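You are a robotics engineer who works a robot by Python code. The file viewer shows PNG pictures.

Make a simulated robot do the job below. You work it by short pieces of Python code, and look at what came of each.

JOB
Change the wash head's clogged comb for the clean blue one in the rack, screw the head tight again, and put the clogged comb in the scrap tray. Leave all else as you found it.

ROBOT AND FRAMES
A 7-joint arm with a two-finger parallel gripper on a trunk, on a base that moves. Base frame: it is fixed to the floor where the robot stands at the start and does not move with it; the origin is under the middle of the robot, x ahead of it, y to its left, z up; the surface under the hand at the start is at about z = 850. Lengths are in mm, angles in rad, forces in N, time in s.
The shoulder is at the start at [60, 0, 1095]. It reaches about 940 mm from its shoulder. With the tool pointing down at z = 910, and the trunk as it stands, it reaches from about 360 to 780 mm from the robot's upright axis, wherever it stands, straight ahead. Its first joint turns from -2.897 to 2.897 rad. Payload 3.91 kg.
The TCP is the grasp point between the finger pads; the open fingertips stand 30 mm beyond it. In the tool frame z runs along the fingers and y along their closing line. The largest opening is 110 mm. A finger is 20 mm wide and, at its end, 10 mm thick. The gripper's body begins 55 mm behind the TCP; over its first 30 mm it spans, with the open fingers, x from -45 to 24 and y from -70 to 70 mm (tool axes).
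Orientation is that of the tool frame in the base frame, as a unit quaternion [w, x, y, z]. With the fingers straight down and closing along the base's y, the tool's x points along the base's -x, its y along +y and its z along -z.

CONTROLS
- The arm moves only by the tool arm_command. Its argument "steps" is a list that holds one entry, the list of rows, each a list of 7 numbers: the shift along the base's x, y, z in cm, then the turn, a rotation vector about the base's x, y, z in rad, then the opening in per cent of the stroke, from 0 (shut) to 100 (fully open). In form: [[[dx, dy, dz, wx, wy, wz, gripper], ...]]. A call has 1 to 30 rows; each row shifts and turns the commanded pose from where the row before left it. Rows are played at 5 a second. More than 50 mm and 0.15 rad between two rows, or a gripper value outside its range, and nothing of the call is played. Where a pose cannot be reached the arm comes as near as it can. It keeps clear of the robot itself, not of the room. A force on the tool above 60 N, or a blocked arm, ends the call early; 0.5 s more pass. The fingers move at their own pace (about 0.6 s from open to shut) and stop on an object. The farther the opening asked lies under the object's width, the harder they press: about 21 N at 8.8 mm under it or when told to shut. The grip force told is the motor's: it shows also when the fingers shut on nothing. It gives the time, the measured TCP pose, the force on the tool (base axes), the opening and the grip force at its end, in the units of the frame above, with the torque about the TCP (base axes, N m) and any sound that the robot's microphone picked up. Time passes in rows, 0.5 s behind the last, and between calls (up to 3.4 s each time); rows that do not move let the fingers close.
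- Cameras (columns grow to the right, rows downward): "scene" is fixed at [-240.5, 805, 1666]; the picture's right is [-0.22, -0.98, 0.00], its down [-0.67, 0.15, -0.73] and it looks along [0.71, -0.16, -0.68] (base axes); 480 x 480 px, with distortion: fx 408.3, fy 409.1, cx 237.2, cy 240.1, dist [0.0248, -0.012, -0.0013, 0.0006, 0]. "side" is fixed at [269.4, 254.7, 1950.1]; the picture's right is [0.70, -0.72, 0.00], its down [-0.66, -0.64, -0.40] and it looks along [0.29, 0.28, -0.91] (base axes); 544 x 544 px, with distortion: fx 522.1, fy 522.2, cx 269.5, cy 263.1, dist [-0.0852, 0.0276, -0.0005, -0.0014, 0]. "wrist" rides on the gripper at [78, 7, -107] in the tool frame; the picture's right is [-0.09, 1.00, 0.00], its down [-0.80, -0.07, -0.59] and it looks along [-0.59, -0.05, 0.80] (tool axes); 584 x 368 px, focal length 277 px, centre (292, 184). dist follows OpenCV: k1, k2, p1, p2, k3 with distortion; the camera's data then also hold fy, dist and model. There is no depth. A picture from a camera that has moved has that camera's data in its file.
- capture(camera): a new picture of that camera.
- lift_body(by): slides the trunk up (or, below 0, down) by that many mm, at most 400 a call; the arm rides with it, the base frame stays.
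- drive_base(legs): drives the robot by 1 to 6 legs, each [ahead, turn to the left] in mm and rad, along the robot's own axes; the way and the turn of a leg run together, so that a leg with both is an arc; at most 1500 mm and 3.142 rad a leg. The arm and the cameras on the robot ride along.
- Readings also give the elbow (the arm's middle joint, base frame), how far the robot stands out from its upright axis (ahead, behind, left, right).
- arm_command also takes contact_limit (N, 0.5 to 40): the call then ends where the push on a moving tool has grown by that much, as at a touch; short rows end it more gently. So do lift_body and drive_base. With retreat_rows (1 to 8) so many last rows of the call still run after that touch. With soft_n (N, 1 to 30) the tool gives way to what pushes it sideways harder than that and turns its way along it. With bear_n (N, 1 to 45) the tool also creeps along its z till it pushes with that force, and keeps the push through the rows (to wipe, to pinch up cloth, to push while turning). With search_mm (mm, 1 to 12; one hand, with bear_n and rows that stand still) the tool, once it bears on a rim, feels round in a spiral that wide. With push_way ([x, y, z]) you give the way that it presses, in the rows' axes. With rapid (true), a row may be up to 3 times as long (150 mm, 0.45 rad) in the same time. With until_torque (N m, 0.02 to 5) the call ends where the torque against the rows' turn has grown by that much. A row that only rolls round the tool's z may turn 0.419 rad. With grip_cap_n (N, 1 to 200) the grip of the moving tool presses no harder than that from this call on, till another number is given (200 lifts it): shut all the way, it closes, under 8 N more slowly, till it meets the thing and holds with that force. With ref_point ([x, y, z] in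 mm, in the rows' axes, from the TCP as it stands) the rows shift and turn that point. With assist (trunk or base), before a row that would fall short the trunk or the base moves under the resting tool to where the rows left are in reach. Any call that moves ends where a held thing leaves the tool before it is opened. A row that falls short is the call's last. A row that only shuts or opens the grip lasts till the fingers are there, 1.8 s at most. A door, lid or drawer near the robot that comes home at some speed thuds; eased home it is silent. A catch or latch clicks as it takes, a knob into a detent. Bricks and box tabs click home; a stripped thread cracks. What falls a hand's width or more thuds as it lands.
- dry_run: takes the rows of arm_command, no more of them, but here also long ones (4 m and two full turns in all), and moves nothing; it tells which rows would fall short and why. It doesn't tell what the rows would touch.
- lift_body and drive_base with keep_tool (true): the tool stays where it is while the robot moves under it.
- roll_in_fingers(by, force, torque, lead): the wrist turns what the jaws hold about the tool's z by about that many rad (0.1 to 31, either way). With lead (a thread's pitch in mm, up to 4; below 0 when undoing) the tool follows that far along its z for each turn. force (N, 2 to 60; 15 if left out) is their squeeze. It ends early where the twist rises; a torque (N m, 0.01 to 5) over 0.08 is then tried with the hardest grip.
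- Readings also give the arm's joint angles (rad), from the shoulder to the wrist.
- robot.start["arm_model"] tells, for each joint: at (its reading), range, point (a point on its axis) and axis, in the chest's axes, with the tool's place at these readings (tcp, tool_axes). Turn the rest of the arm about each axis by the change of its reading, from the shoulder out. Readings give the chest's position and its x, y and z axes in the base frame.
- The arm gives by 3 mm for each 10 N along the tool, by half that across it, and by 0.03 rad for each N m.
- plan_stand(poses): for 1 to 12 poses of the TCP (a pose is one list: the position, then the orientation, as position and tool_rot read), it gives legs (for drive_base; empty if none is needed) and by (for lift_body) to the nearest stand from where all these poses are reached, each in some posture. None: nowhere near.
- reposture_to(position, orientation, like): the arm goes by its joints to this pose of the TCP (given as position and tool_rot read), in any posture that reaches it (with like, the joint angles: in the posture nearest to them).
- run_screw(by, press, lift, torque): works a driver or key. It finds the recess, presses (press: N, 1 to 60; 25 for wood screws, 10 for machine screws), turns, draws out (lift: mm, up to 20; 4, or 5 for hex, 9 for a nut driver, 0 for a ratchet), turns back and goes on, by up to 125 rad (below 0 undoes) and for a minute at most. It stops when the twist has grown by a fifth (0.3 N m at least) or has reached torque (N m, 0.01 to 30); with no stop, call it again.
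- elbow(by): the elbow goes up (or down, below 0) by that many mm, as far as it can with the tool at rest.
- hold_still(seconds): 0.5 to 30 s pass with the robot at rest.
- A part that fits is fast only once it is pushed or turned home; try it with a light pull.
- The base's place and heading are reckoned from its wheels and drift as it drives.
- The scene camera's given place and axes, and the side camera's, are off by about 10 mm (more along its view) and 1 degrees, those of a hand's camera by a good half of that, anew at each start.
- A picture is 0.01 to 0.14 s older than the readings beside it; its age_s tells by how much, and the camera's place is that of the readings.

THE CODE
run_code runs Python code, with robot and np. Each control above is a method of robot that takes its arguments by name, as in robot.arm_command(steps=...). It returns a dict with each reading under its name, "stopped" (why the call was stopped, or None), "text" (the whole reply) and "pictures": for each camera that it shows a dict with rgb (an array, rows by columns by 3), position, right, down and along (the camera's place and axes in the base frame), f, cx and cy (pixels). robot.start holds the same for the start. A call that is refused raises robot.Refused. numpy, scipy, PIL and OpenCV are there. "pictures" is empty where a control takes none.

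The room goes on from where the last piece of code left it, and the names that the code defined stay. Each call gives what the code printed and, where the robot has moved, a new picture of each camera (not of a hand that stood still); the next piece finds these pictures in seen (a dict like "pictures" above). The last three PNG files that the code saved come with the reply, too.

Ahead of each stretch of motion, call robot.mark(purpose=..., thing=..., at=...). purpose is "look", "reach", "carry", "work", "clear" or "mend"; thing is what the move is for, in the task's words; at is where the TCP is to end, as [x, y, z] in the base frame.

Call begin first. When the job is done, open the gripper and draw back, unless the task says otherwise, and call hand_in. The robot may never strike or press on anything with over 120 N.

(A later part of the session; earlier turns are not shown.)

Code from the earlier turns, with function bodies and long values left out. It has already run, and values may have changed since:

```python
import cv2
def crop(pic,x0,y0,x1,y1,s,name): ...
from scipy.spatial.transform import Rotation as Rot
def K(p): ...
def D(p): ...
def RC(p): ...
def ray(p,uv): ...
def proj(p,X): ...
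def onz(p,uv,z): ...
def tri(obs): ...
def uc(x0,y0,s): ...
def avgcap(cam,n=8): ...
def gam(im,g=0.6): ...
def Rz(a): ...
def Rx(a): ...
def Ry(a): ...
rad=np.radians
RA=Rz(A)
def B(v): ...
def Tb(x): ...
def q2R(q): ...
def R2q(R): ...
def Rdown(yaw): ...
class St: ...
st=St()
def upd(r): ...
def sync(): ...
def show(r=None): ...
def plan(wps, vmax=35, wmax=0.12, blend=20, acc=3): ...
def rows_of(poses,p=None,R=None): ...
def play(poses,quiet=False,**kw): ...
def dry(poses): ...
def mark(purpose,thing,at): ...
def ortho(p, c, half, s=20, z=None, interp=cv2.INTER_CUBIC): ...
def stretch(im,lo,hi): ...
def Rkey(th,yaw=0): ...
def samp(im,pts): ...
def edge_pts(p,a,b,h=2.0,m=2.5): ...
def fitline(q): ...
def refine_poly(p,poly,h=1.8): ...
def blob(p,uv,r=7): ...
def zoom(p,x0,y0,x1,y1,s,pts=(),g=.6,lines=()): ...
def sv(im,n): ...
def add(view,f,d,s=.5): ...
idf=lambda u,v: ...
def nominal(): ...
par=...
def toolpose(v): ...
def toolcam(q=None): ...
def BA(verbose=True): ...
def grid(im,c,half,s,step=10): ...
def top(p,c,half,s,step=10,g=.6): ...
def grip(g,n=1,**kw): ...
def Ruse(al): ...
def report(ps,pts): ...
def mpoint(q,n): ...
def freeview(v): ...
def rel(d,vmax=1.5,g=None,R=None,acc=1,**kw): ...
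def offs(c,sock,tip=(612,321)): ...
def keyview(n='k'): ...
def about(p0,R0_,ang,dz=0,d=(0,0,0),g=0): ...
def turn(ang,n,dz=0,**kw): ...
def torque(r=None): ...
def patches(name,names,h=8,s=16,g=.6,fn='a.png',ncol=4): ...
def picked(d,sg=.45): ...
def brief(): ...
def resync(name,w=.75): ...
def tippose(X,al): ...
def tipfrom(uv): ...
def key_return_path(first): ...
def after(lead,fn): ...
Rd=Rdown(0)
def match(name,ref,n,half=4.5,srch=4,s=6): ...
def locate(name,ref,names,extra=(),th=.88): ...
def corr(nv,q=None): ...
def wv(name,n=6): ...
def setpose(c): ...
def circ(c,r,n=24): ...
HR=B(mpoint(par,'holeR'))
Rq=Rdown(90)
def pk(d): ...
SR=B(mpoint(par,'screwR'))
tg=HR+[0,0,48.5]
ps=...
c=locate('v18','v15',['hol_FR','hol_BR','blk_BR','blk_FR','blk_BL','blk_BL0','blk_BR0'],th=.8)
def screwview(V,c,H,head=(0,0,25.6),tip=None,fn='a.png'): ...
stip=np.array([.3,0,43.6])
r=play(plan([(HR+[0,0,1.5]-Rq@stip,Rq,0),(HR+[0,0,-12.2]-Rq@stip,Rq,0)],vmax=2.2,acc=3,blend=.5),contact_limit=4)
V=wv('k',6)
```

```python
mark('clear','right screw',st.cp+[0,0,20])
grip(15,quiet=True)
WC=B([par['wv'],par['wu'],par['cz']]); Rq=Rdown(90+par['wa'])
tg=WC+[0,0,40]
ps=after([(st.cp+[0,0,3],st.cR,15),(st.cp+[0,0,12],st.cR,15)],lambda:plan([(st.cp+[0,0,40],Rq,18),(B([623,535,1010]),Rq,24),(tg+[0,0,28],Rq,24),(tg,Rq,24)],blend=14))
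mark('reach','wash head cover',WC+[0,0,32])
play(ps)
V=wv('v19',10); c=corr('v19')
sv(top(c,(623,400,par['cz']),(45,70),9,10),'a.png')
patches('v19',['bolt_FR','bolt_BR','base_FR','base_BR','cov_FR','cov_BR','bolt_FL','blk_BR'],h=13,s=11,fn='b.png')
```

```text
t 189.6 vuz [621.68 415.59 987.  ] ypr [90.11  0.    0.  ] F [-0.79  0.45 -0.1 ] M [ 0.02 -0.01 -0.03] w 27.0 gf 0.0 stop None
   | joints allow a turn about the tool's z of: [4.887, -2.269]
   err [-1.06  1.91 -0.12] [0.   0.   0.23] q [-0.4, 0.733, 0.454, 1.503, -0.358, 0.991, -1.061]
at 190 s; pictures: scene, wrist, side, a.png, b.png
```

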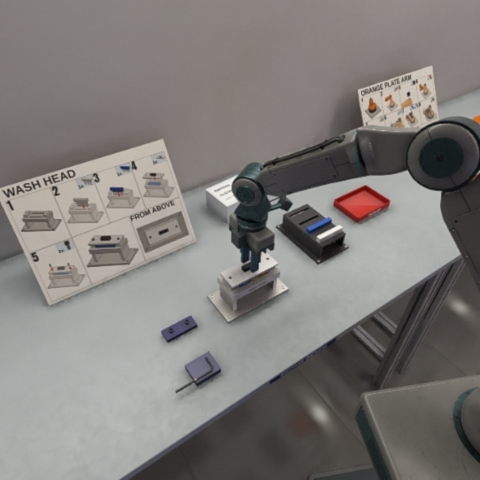

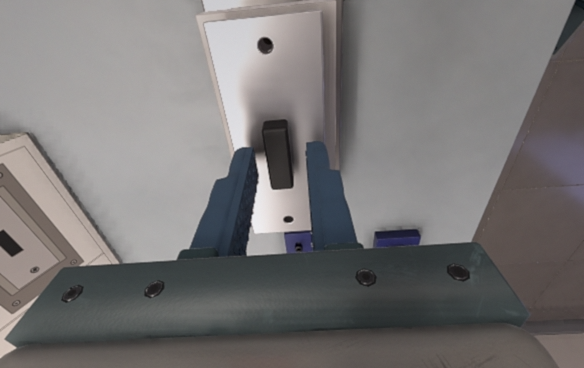

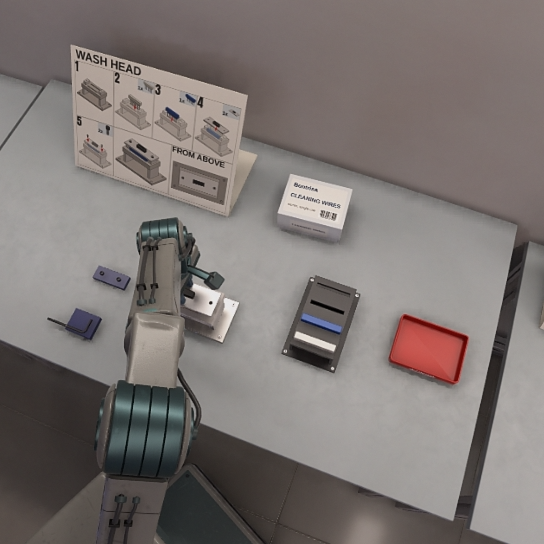

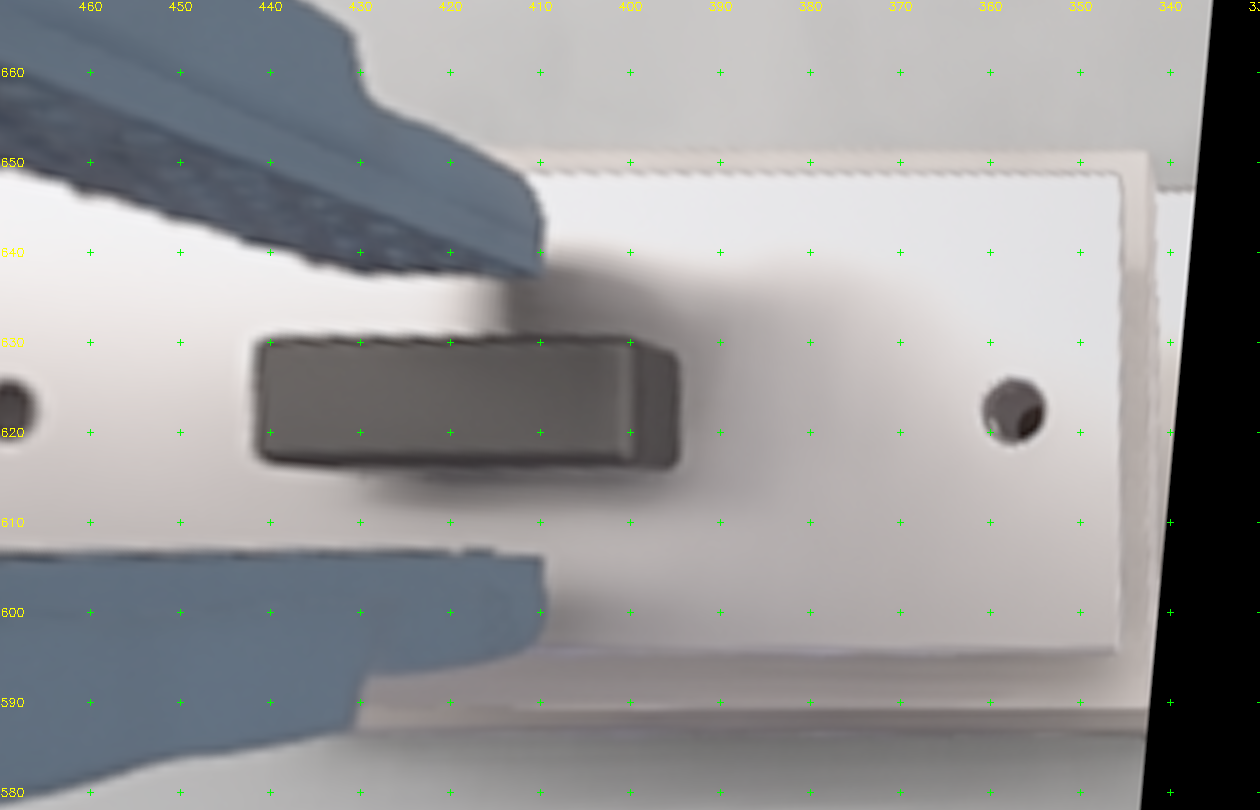

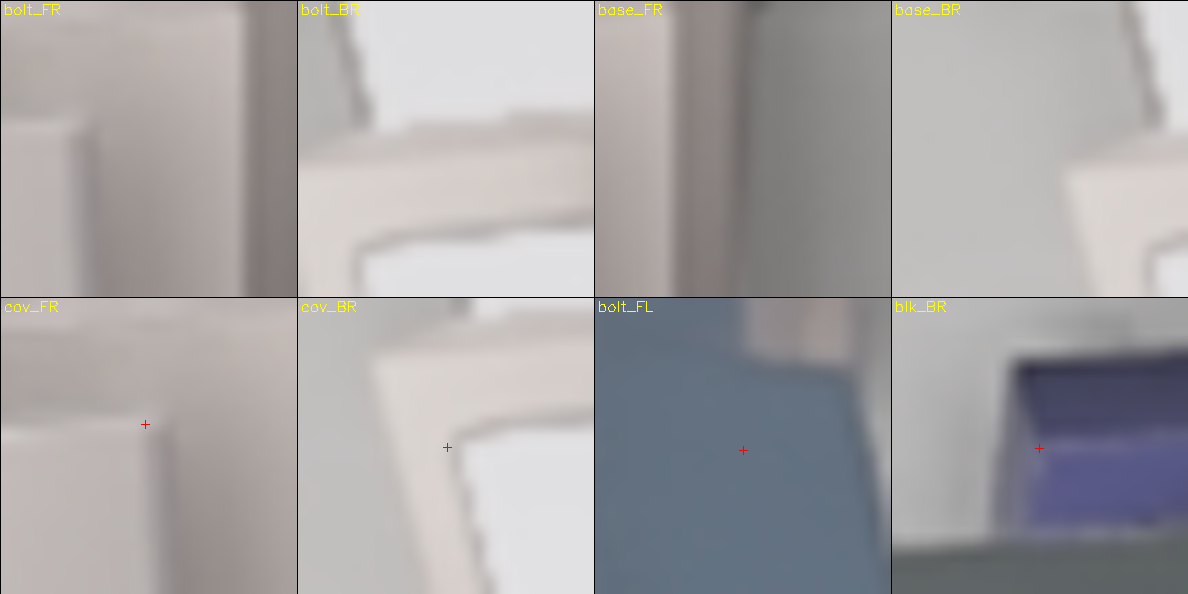

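```python
st.cp=c['t'].copy()
play(plan([(B([622.4,413.3,979.2]),Rq,22)],vmax=4,acc=2),quiet=True)
grip(0,grip_cap_n=200)
V=wv('covgrip',12); cov_grasp=(st.cp.copy(),st.cR.copy())
cov_rest=B([495,413.3,850.5+4+32.1])
ps=after([(st.cp+[0,0,z],st.cR,0) for z in (1.5,5,11)],lambda:plan([(st.cp+[0,0,18],Rq,0),(B([520,413.3,1005]),Rq,0),(cov_rest+[0,0,60],Rq,0),(cov_rest+[0,0,12],Rq,0)],vmax=30,blend=12))
mark('carry','wash head cover to the bench',cov_rest)
play(ps)
V=wv('k',6)
```

```text
t 191.2 vuz [622.14 413.11 980.4 ] ypr [90.11  0.13  0.19] F [-0.59 -0.62  1.8 ] M [-0.   -0.01  0.  ] w 13.4 gf 20.7 stop None
   | mean force: [-0.29, -0.26, 0.18]
   | joints allow a turn about the tool's z of: [4.887, -2.269]
   err [-0.26 -0.19  1.2 ] [-0.13  0.19  0.23] q [-0.401, 0.747, 0.45, 1.499, -0.363, 0.983, -1.061]
t 194.5 vuz [496.44 413.24 897.9 ] ypr [90.11  0.    0.  ] F [-0.45 -0.03  0.  ] M [-0.   -0.01  0.04] w 13.4 gf 21.1 stop None
   | joints allow a turn about the tool's z of: [5.236, -2.618]
   err [ 1.44 -0.06 -0.7 ] [0.   0.   0.23] q [-0.447, 0.642, 0.396, 2.004, -0.435, 0.579, -0.871]
at 194 s; pictures: scene, wrist, side
```

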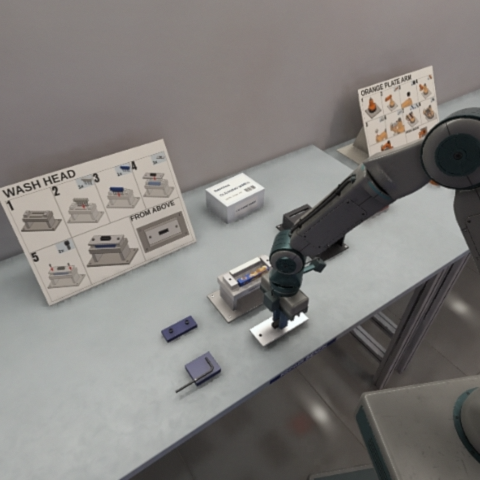

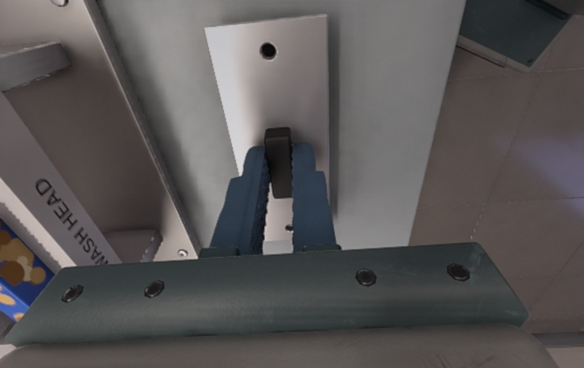

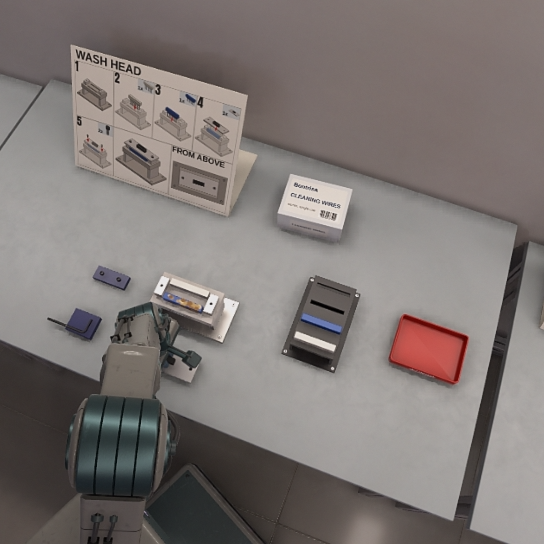

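```python
r=play(plan([(cov_rest+[0,0,-2.5],Rq,0)],vmax=3,acc=3),contact_limit=4)
grip(21); cov_put=(st.p.copy()+st.cp)/2; V=wv('covrest',8); st.cp=(st.cp+st.p+corr('covrest')['t'])/3; st.cR=Rq
tg=B([609,413.6,943+30+14])
ps=after([(st.cp+[0,0,3],st.cR,21),(st.cp+[0,0,12],st.cR,21)],lambda:plan([(st.cp+[0,0,60],Rq,21),(B([545,413.6,1012]),Rq,18),(tg+[0,0,20],Rq,16),(tg,Rq,16)],blend=14))
mark('reach','clogged comb',B([609,413.6,964]))
play(ps)
V=wv('v20',12); c=corr('v20')
sv(top(c,(623,400,943),(45,70),9,5),'a.png')
D1=avgcap('side',4); S1=avgcap('scene',4)
sv(top(corr(seen['side']),(623,413,943),(45,70),9,5),'b.png')
```

```text
t 196.5 vuz [495.93 413.57 889.5 ] ypr [90.11  0.16  0.03] F [ 0.27 -0.88  1.1 ] M [ 0.09 -0.02  0.02] w 13.4 gf 21.3 stop stopped in row 8: the force on the tool changed by as much as was asked; the commanded pose now lies on the row's line, as far along as the tool got
   | joints allow a turn about the tool's z of: [5.236, -2.618]
   | stopped in row 8: the force on the tool changed by as much as was asked; the commanded pose now lies on the row's line, as far along as the tool got
   err [0. 0. 0.] [0. 0. 0.] q [-0.456, 0.663, 0.382, 2.004, -0.449, 0.559, -0.862]
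t 197.1 vuz [496.41 412.92 889.1 ] ypr [90.11  0.16  0.03] F [ 0.01 -0.22 -0.8 ] M [-0.02 -0.05 -0.04] w 23.2 gf 0.0 stop None
   | mean force: [0.31, -0.36, 0.04]
   | joints allow a turn about the tool's z of: [5.236, -2.618]
   err [ 0.48 -0.64 -0.4 ] [0. 0. 0.] q [-0.456, 0.661, 0.38, 2.007, -0.449, 0.557, -0.862]
t 199.7 vuz [609.4  413.36 985.2 ] ypr [90.11  0.    0.  ] F [ 0.01 -0.22  0.1 ] M [ 0.01 -0.01  0.  ] w 17.5 gf 0.1 stop None
   | joints allow a turn about the tool's z of: [5.061, -2.443]
   err [ 0.4  -0.24 -1.8 ] [0.   0.   0.23] q [-0.389, 0.71, 0.464, 1.553, -0.363, 0.967, -1.047]
at 200 s; pictures: scene, wrist, side, a.png, b.png
```

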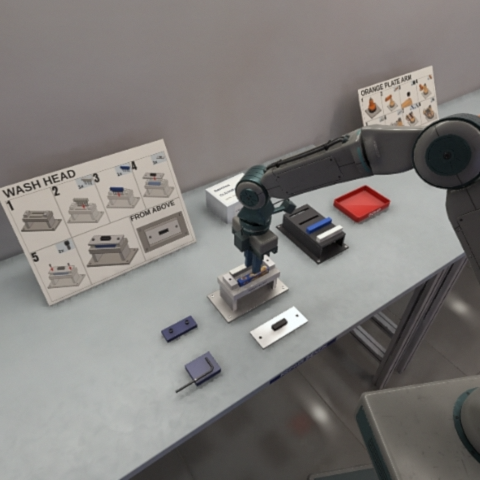

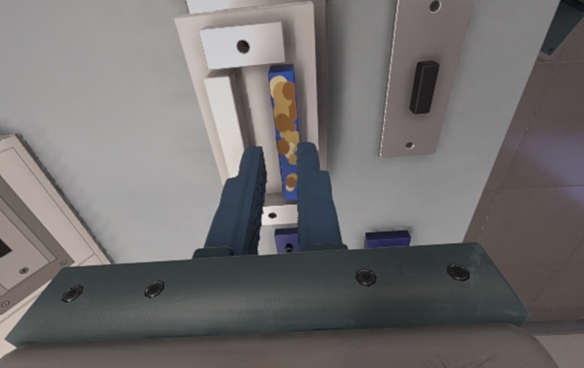

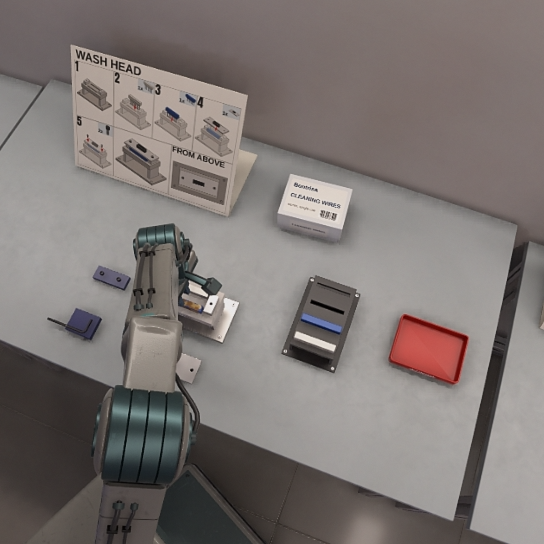

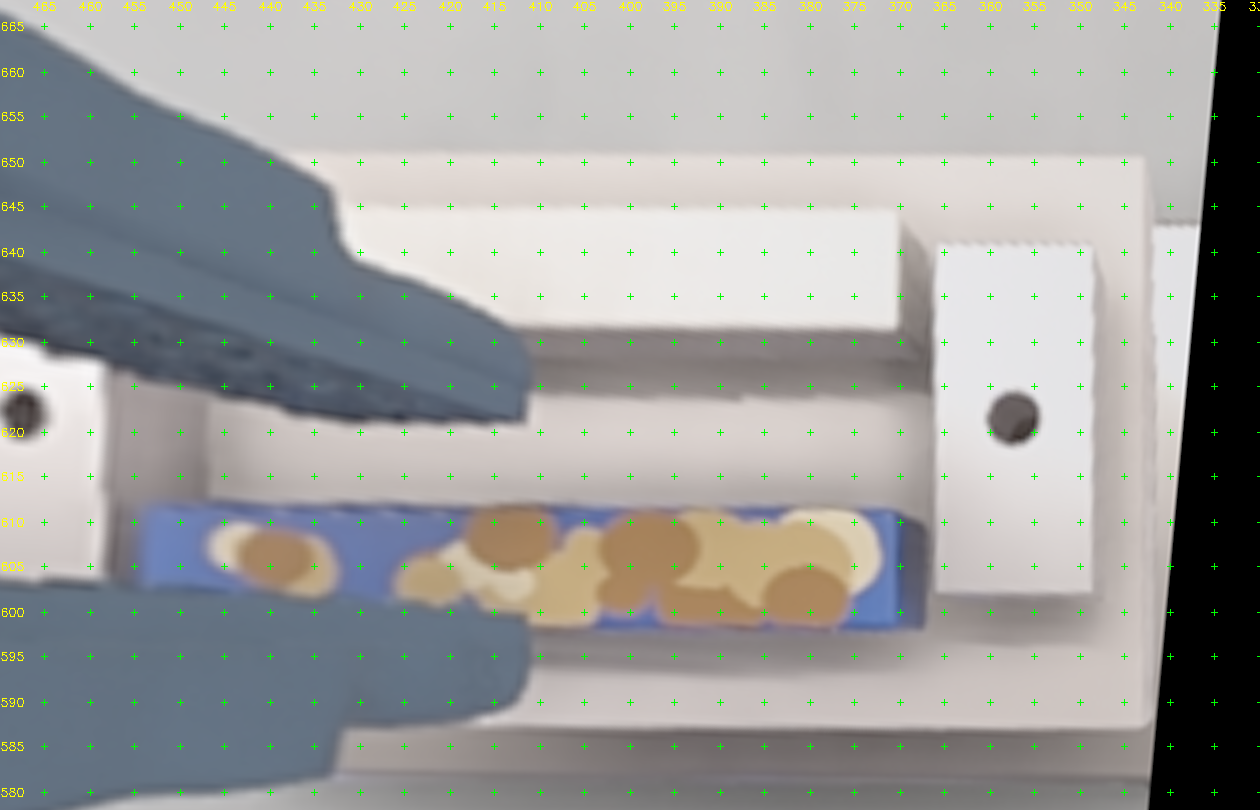

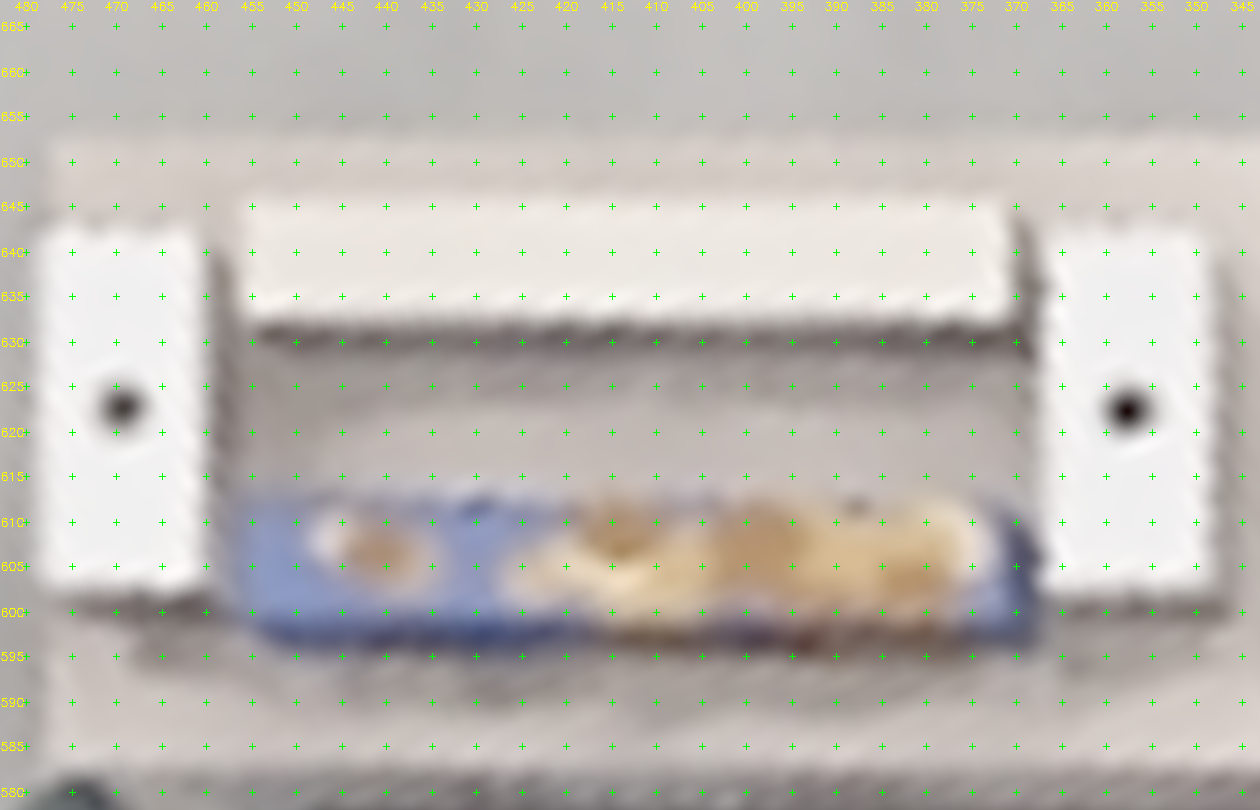

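```python
_mp2=mpoint
par.update(pilz=942.5,dw=34,dl=70,dz=929,ow=19.5,ol=9)
def mpoint(q,n):
    def loc(p,dv,du,z): a=rad(q[p+'a']); return np.array([q[p+'v']+dv*np.cos(a)-du*np.sin(a),q[p+'u']+dv*np.sin(a)+du*np.cos(a),z])
    if n in('pilL','pilR'): return loc('w',0,q['ss']*(1 if n[-1]=='L' else -1),q['pilz'])
    k,_,c=n.partition('_')
    if k in('deck','postR'):
        a=1 if c[0]=='B' else -1; b=1 if c[1]=='L' else -1
        return loc('w',a*q['dw'],b*q['dl'],q['dz']) if k=='deck' else loc('w',a*q['ow'],-q['ss']+b*q['ol'],q['pilz'])
    return _mp2(q,n)
add('v6',uc(0,0,5),{'deck_FL':(437,355)})
add('v2',uc(112,0,4),{'deck_FR':(202,81)})
patches('v20',['pilL','pilR','deck_BR','deck_FR','postR_BR','postR_BL','postR_FR','postR_FL'],h=13,s=11)
```

```text
at 200 s; pictures: a.png
```

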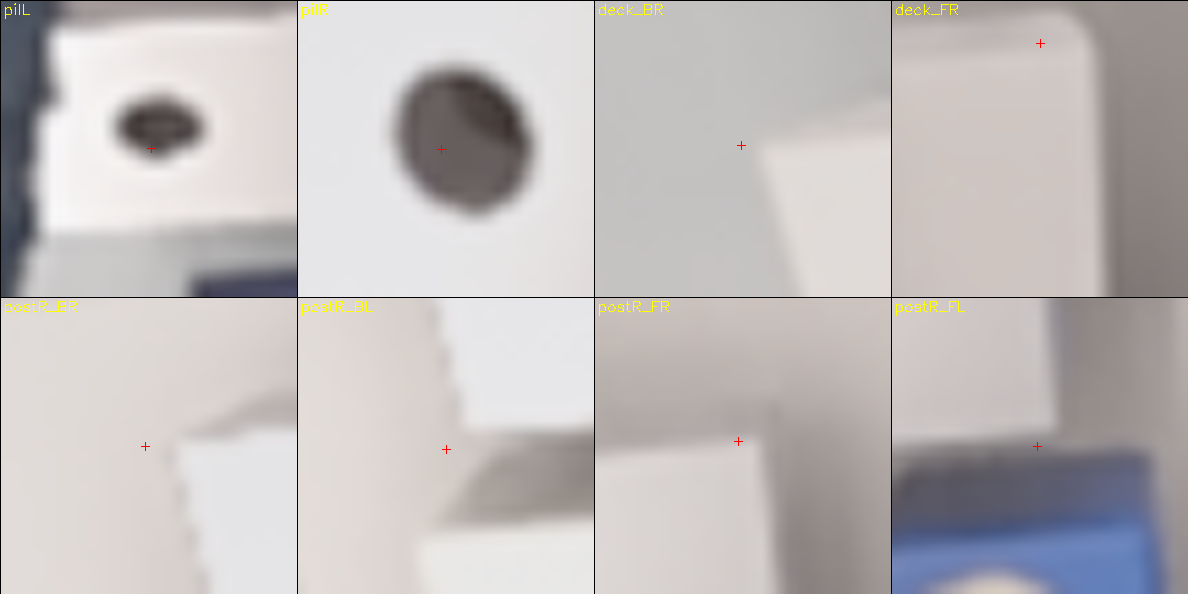

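```python
picked({'pilL':(159,127),'pilR':(464,139),'deck_BR':(757,146),'deck_FR':(1097,48),'postR_BR':(173,443),'postR_BL':(463,432),'postR_FR':(763,435),'postR_FL':(1060,430)})
# cover underside at its front-left corner = post height
_mp3=mpoint
def mpoint(q,n):
    if n=='covu_FL': x=_mp3(q,'cov_FL'); x[2]=q['pilz']; return x
    return _mp3(q,n)
add('v6',uc(0,0,5),{'covu_FL':(627,300)})
BA(False); brief(); print({k:round(par[k],2) for k in('pilz','dw','dl','dz','ow','ol')})
c=corr('v20'); print(Tb(c['t']))
sv(top(c,(615,413,941.8),(25,62),10,5),'a.png')
def front(p,v,cu,cz,hu,hz,s=10,step=5,g=.6):
    zs=cz+hz-(np.arange(int(2*hz*s))+.5)/s; us=cu+hu-(np.arange(int(2*hu*s))+.5)/s
    U,Z=np.meshgrid(us,zs); X=np.stack([np.full_like(U,v),U,Z],-1).reshape(-1,3)@RA.T
    uv=proj(p,X).reshape(U.shape+(2,)).astype(np.float32)
    return grid(gam(cv2.remap(p.get('rgbf',p['rgb']).astype(np.float32),uv[...,0],uv[...,1],cv2.INTER_CUBIC),g),(cz,cu),(hz,hu),s,step)
sv(front(corr('v8'),599.5,413,915,62,35),'b.png')
```

```text
scene rms 0.22 []
side rms 0.27 []
v1 rms 0.33 []
v10 rms 0.18 []
v12 rms 0.21 []
v14 rms 0.24 []
v15 rms 0.23 []
v16 rms 0.13 []
v2 rms 0.32 [('cov_FL', [0.2, -1.1])]
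v20 rms 0.21 []
v3 rms 0.33 [('blk_BR', [0.5, 1.0])]
v5 rms 0.20 []
v6 rms 0.33 []
v8 rms 0.22 []
v9 rms 0.19 []
fing [-0.   -0.3  -0.04  0.04  0.3  -0.06 -0.    0.02  0.43 -0.12  0.56  0.29]
z0 850.61, hv 622.94, hu 613.93, hz 861.69, hs 22.04, wv 622.65, wu 413.68, wa -0.13, cl 67.74, cw 26.36, cz 947.17, ss 56.00, sz 952.67, cam0 2.12, cam1 6.75, cam2 3.67, cam3 -0.05, cam4 0.14, cam5 0.14
{'pilz': np.float64(940.87), 'dw': np.float64(35.68), 'dl': np.float64(69.56), 'dz': np.float64(924.87), 'ow': np.float64(19.73), 'ol': np.float64(8.82)}
[609.46 414.47 985.97]
at 200 s; pictures: a.png, b.png
```

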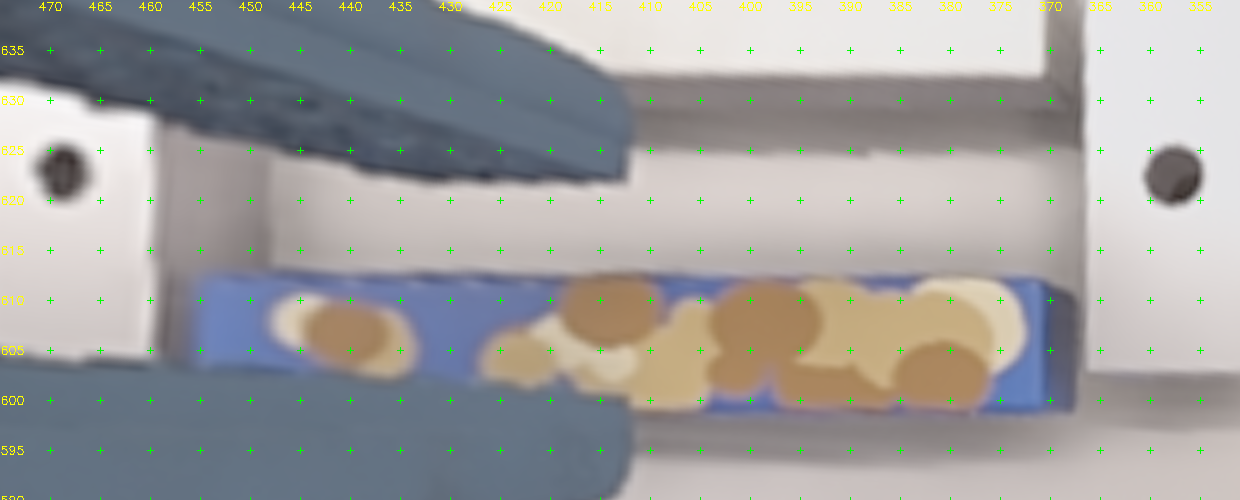

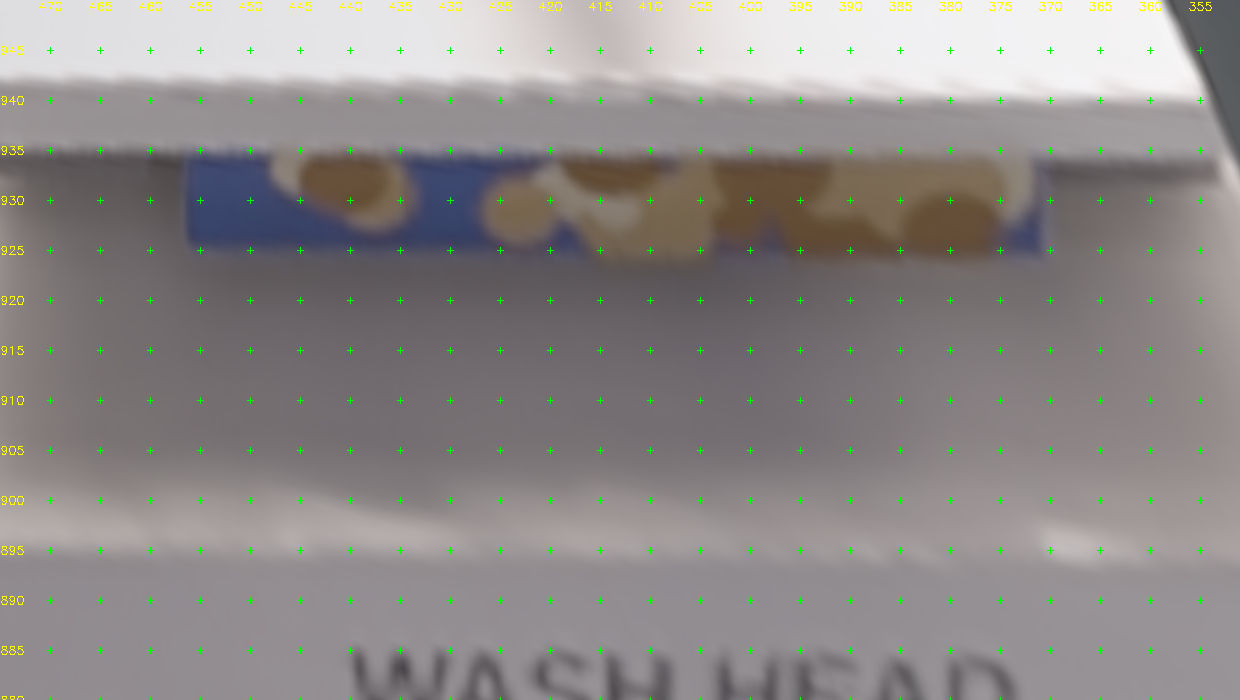

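```python
setpose(c); st.cR=Rot.from_matrix([st.cR,Rq]).mean().as_matrix()
comb_tcp=B([605.7,413.6,958])
play(plan([(comb_tcp+[0,0,17],Rq,20),(comb_tcp,Rq,20)],vmax=5,acc=2,blend=3),contact_limit=5,quiet=True); print(st.r['stopped'])
grip(0)
V=wv('combgrip',10)
mark('carry','clogged comb to the scrap tray',B([712,-98,890]))
play(plan([(st.cp+[0,0,66],Rq,0)],vmax=8,acc=4),contact_limit=12)
V=wv('v21',12); c=corr('v21')
sv(zoom(V,200,0,380,220,5),'a.png')
S1=avgcap('scene',4); sv(zoom(S1,200,200,300,320,8),'b.png')
```

```text
None
t 202.2 vuz [605.27 413.62 958.  ] ypr [90.11  0.    0.  ] F [-0.45 -0.03  0.5 ] M [0.04 0.01 0.02] w 13.1 gf 21.0 stop None
   | mean force: [-0.15, -0.01, 0.39]
   | joints allow a turn about the tool's z of: [5.061, -2.443]
   err [-0.43  0.02  0.  ] [0.   0.   0.23] q [-0.398, 0.742, 0.449, 1.587, -0.382, 0.904, -1.028]
t 205.6 vuz [ 604.69  412.78 1024.9 ] ypr [90.11  0.    0.  ] F [-0.75 -0.22 -0.4 ] M [-0.02 -0.04  0.01] w 13.1 gf 21.7 stop None
   | joints allow a turn about the tool's z of: [5.061, -2.443]
   err [-1.01 -0.82  0.9 ] [0.   0.   0.23] q [-0.375, 0.651, 0.487, 1.536, -0.335, 1.04, -1.065]
at 206 s; pictures: scene, wrist, side, a.png, b.png
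```

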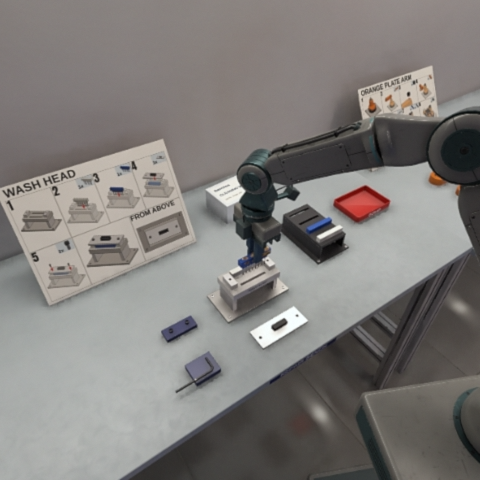

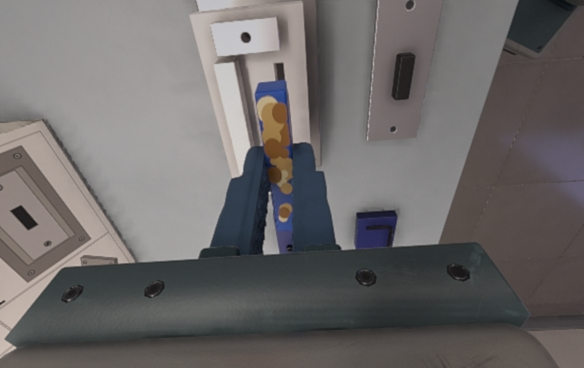

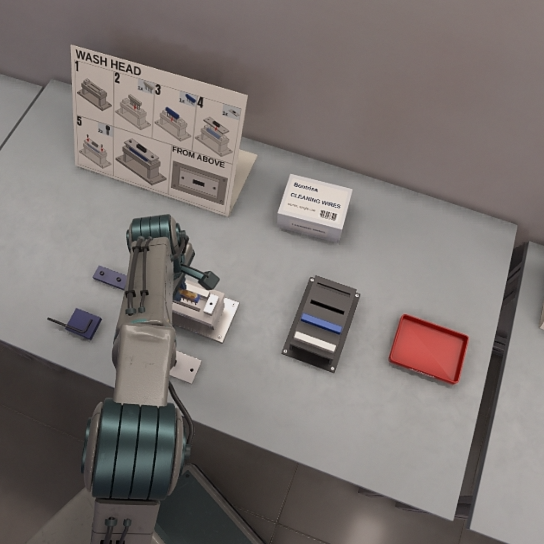

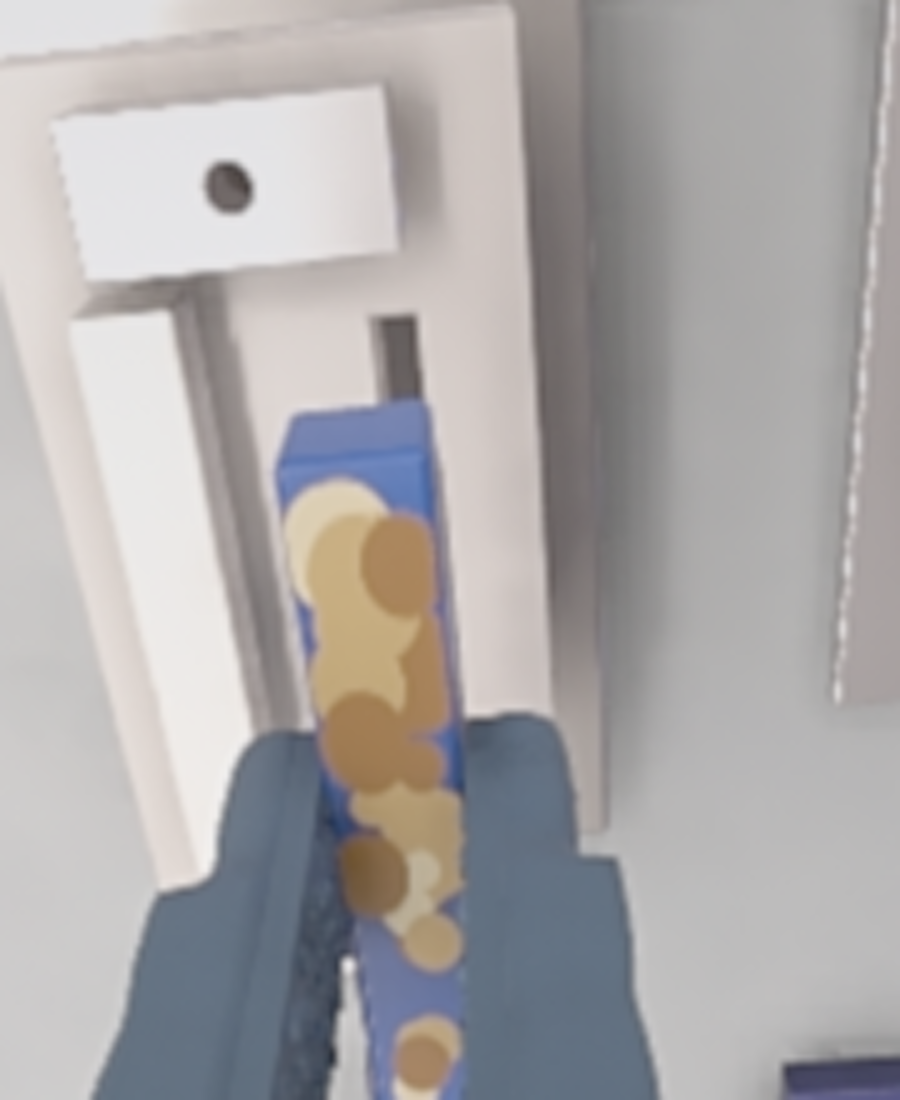

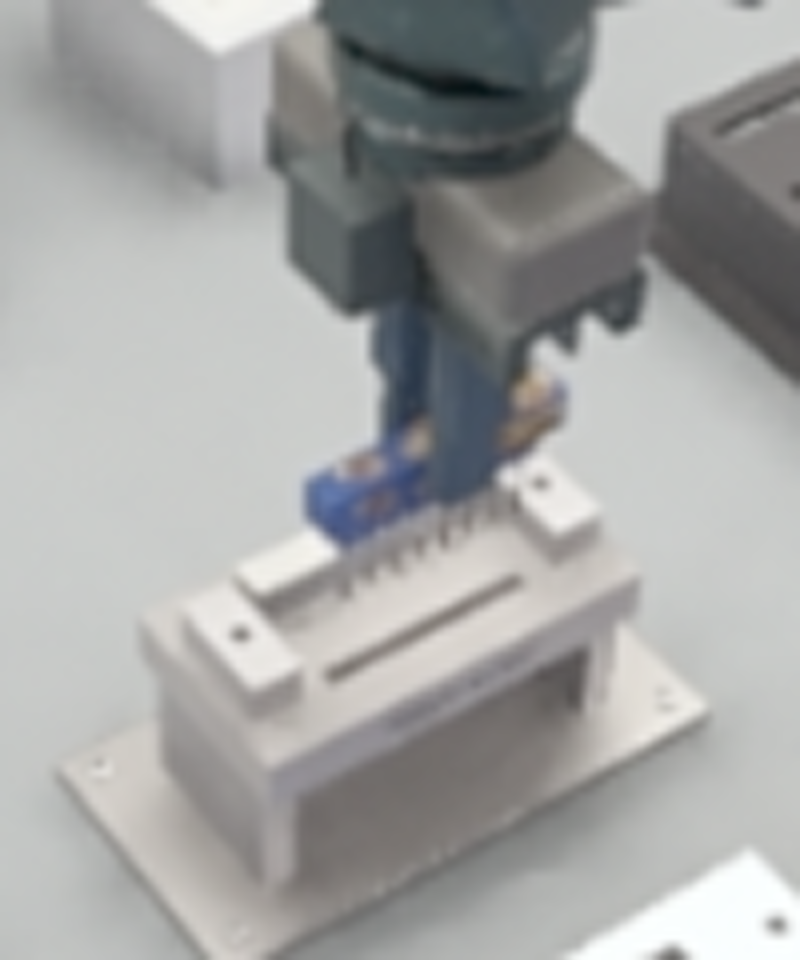

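```python
c=locate('v21','v20',['pilR','postR_BR','postR_BL','postR_FR','postR_FL','deck_BR'],th=.75)
sv(top(c,(610,385,par['dz']),(20,35),14,5),'a.png')
sv(front(corr(S1),605.5,413,975,62,45,8),'b.png')
sv(top(corr('side'),(690,20,870),(115,220),2.8,20),'c.png')
```

```text
located ['pilR', 'postR_BR', 'postR_BL', 'postR_FR', 'deck_BR'] rms 0.07 tcp [ 605.21  413.21 1024.56] corr [ 0.32  0.15  0.05  0.04 -0.07  0.01]
at 206 s; pictures: a.png, b.png, c.png
```

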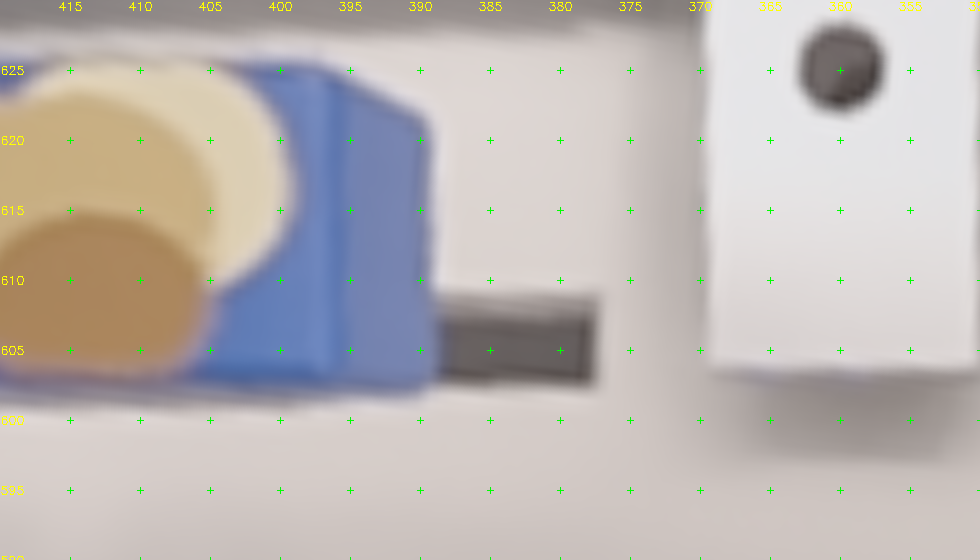

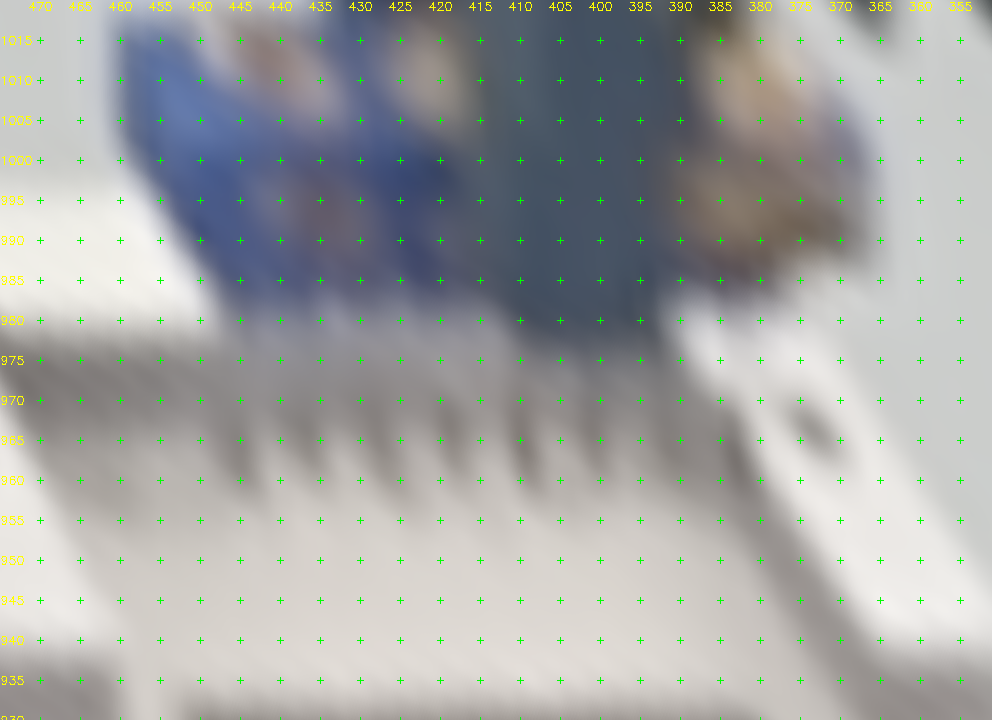

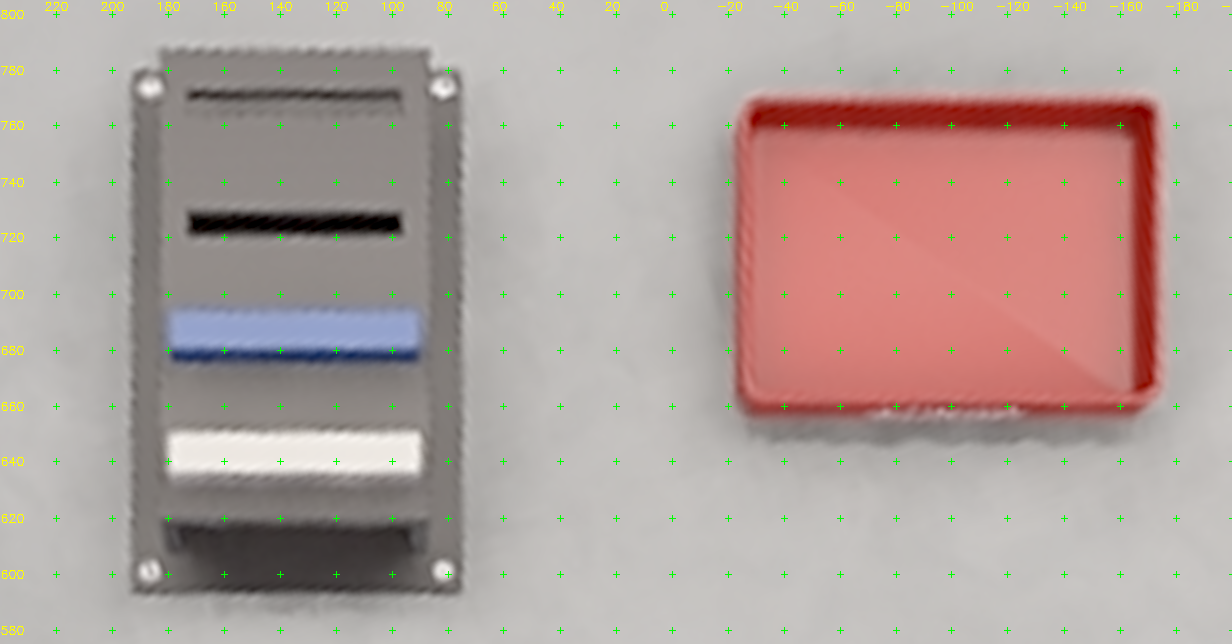

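```python
Rt=Rkey(42); nt=np.array([0,0,66.5])
tg=B([742,-97,853+12])-Rt@nt
ps=plan([(B([660,130,1025]),Rkey(22),0),(tg+[0,0,50],Rkey(41),0),(tg,Rt,0)],vmax=38,blend=25)
dry(ps)
mark('carry','clogged comb to the scrap tray',tg-[0,0,12])
play(ps)
V=wv('v22',6); c=corr('v22')
sv(top(c,(714,-99,854),(70,90),5,10),'a.png')
```

```text
every row is in reach
t 209.6 vuz [697.29 -98.55 915.1 ] ypr [ 89.99   0.12 -42.03] F [-0.52  0.55 -1.1 ] M [ 0.    0.   -0.01] w 13.1 gf 21.0 stop None
   | joints allow a turn about the tool's z of: [6.283, -1.396]
   err [-0.22 -1.55  0.68] [-0.12 -0.03 -0.01] q [0.602, 1.105, 0.721, 1.351, -0.4, 0.271, -2.063]
at 210 s; pictures: scene, wrist, side, a.png
```

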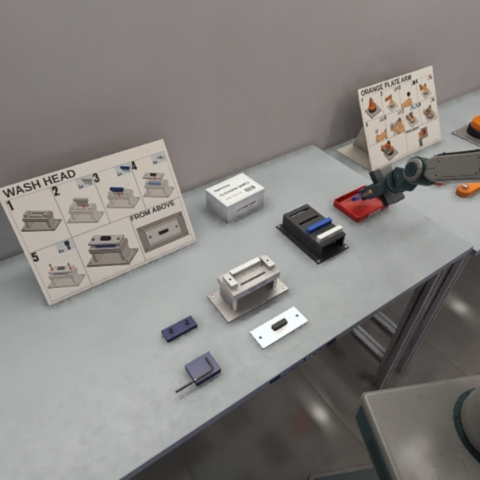

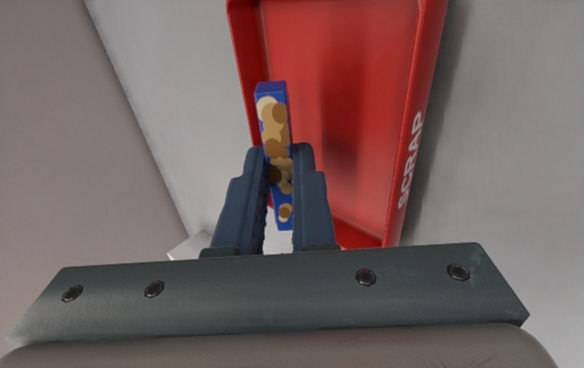

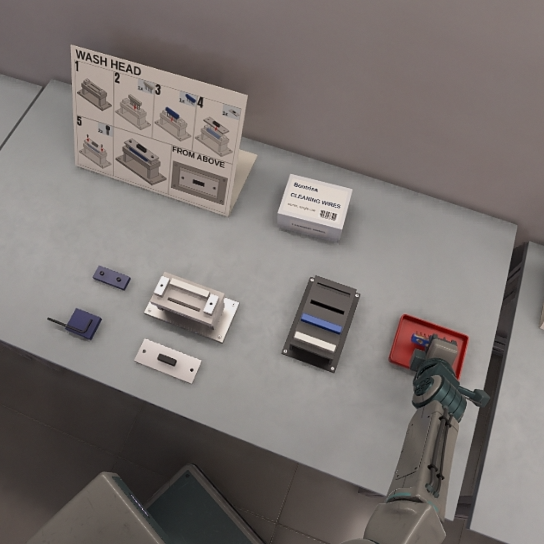

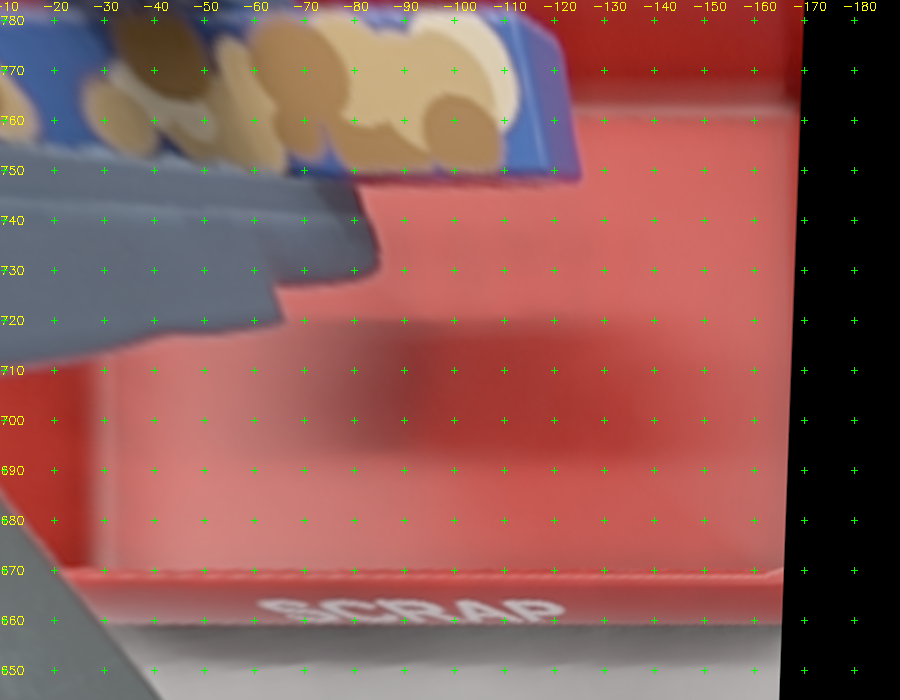

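```python
r=play(plan([(st.cp+[0,0,-14],Rt,0)],vmax=3,acc=3),contact_limit=2.5)
st.cp=(st.cp+st.p)/2; st.cR=Rt
z=Rt[:,2]; p0=st.cp.copy()
mark('clear','clogged comb',p0-z*30)
play([(p0,Rt,20),(p0,Rt,26),(p0,Rt,32),(p0+B([-2,0,0]),Rt,32),(p0+B([-7,0,1]),Rt,32),(p0+B([-14,0,4]),Rt,32),(p0+B([-21,0,10]),Rt,32),(p0+B([-26,0,18]),Rt,32),(p0+B([-28,0,26]),Rt,32)])
```

```text
t 211.7 vuz [697.88 -99.45 903.8 ] ypr [ 89.99   0.12 -42.03] F [-0.14  0.17  1.2 ] M [-0.03 -0.06  0.01] w 13.1 gf 20.9 stop stopped in row 8: the force on the tool changed by as much as was asked; the commanded pose now lies on the row's line, as far along as the tool got
   | joints allow a turn about the tool's z of: [6.283, -1.396]
   | stopped in row 8: the force on the tool changed by as much as was asked; the commanded pose now lies on the row's line, as far along as the tool got
   err [0. 0. 0.] [0. 0. 0.] q [0.6, 1.127, 0.717, 1.342, -0.407, 0.258, -2.068]
t 214.4 vuz [670.44 -98.2  927.2 ] ypr [ 89.99   0.12 -42.03] F [0.17 0.14 0.  ] M [ 0.01 -0.01 -0.05] w 35.2 gf 0.2 stop None
   | joints allow a turn about the tool's z of: [6.283, -1.396]
   err [ 0.56  1.26 -2.6 ] [-0.12 -0.03 -0.01] q [0.67, 1.047, 0.744, 1.457, -0.403, 0.244, -2.065]
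at 214 s; pictures: scene, wrist, side
```

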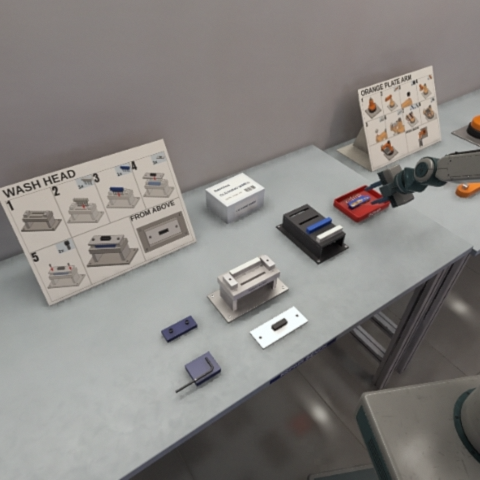

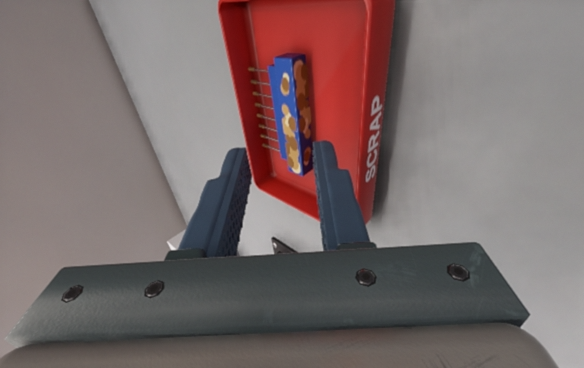

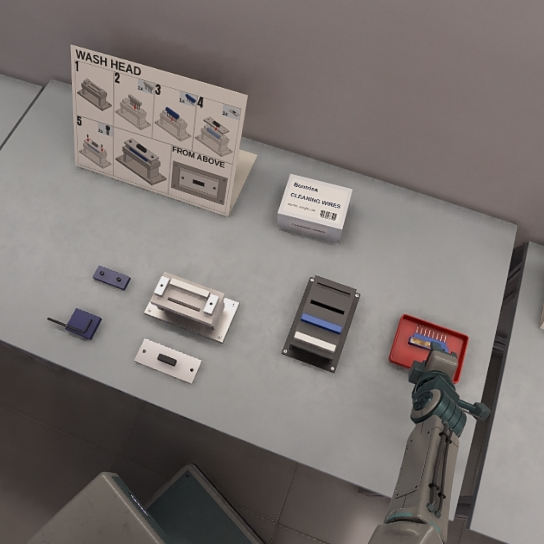

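```python
V=wv('v23',10); c=corr('v23'); sv(top(c,(720,-99,861),(35,55),11,5),'b.png')
st.cp=(st.cp+st.p+c['t'])/3
tg=B([672,133.3,960])
ps=plan([(B([655,-70,985]),Rkey(32),28),(tg+B([0,-25,35]),Rkey(3),22),(tg+[0,0,15],Rq,22),(tg,Rq,22)],blend=16)
mark('reach','clean blue comb',B([672,133.3,936]))
play(ps)
V=wv('v24',12); c=corr('v24')
sv(top(c,(672,125,918),(30,62),10,5),'a.png')
sv(np.vstack([top(corr('v16'),(672,150,918),(20,40),10,5),top(corr('v17'),(672,150,918),(20,40),10,5)]),'c.png')
```

```text
t 217.0 vuz [672.83 133.12 958.9 ] ypr [89.86 -0.35  0.09] F [ 0.55 -0.24 -0.2 ] M [0.01 0.04 0.02] w 24.1 gf 0.0 stop None
   | joints allow a turn about the tool's z of: [5.236, -1.745]
   err [ 0.83 -0.18 -1.1 ] [ 0.35  0.09 -0.02] q [0.047, 0.894, 0.475, 1.292, -0.419, 1.054, -1.527]
at 217 s; pictures: scene, wrist, side, b.png, a.png, c.png
```

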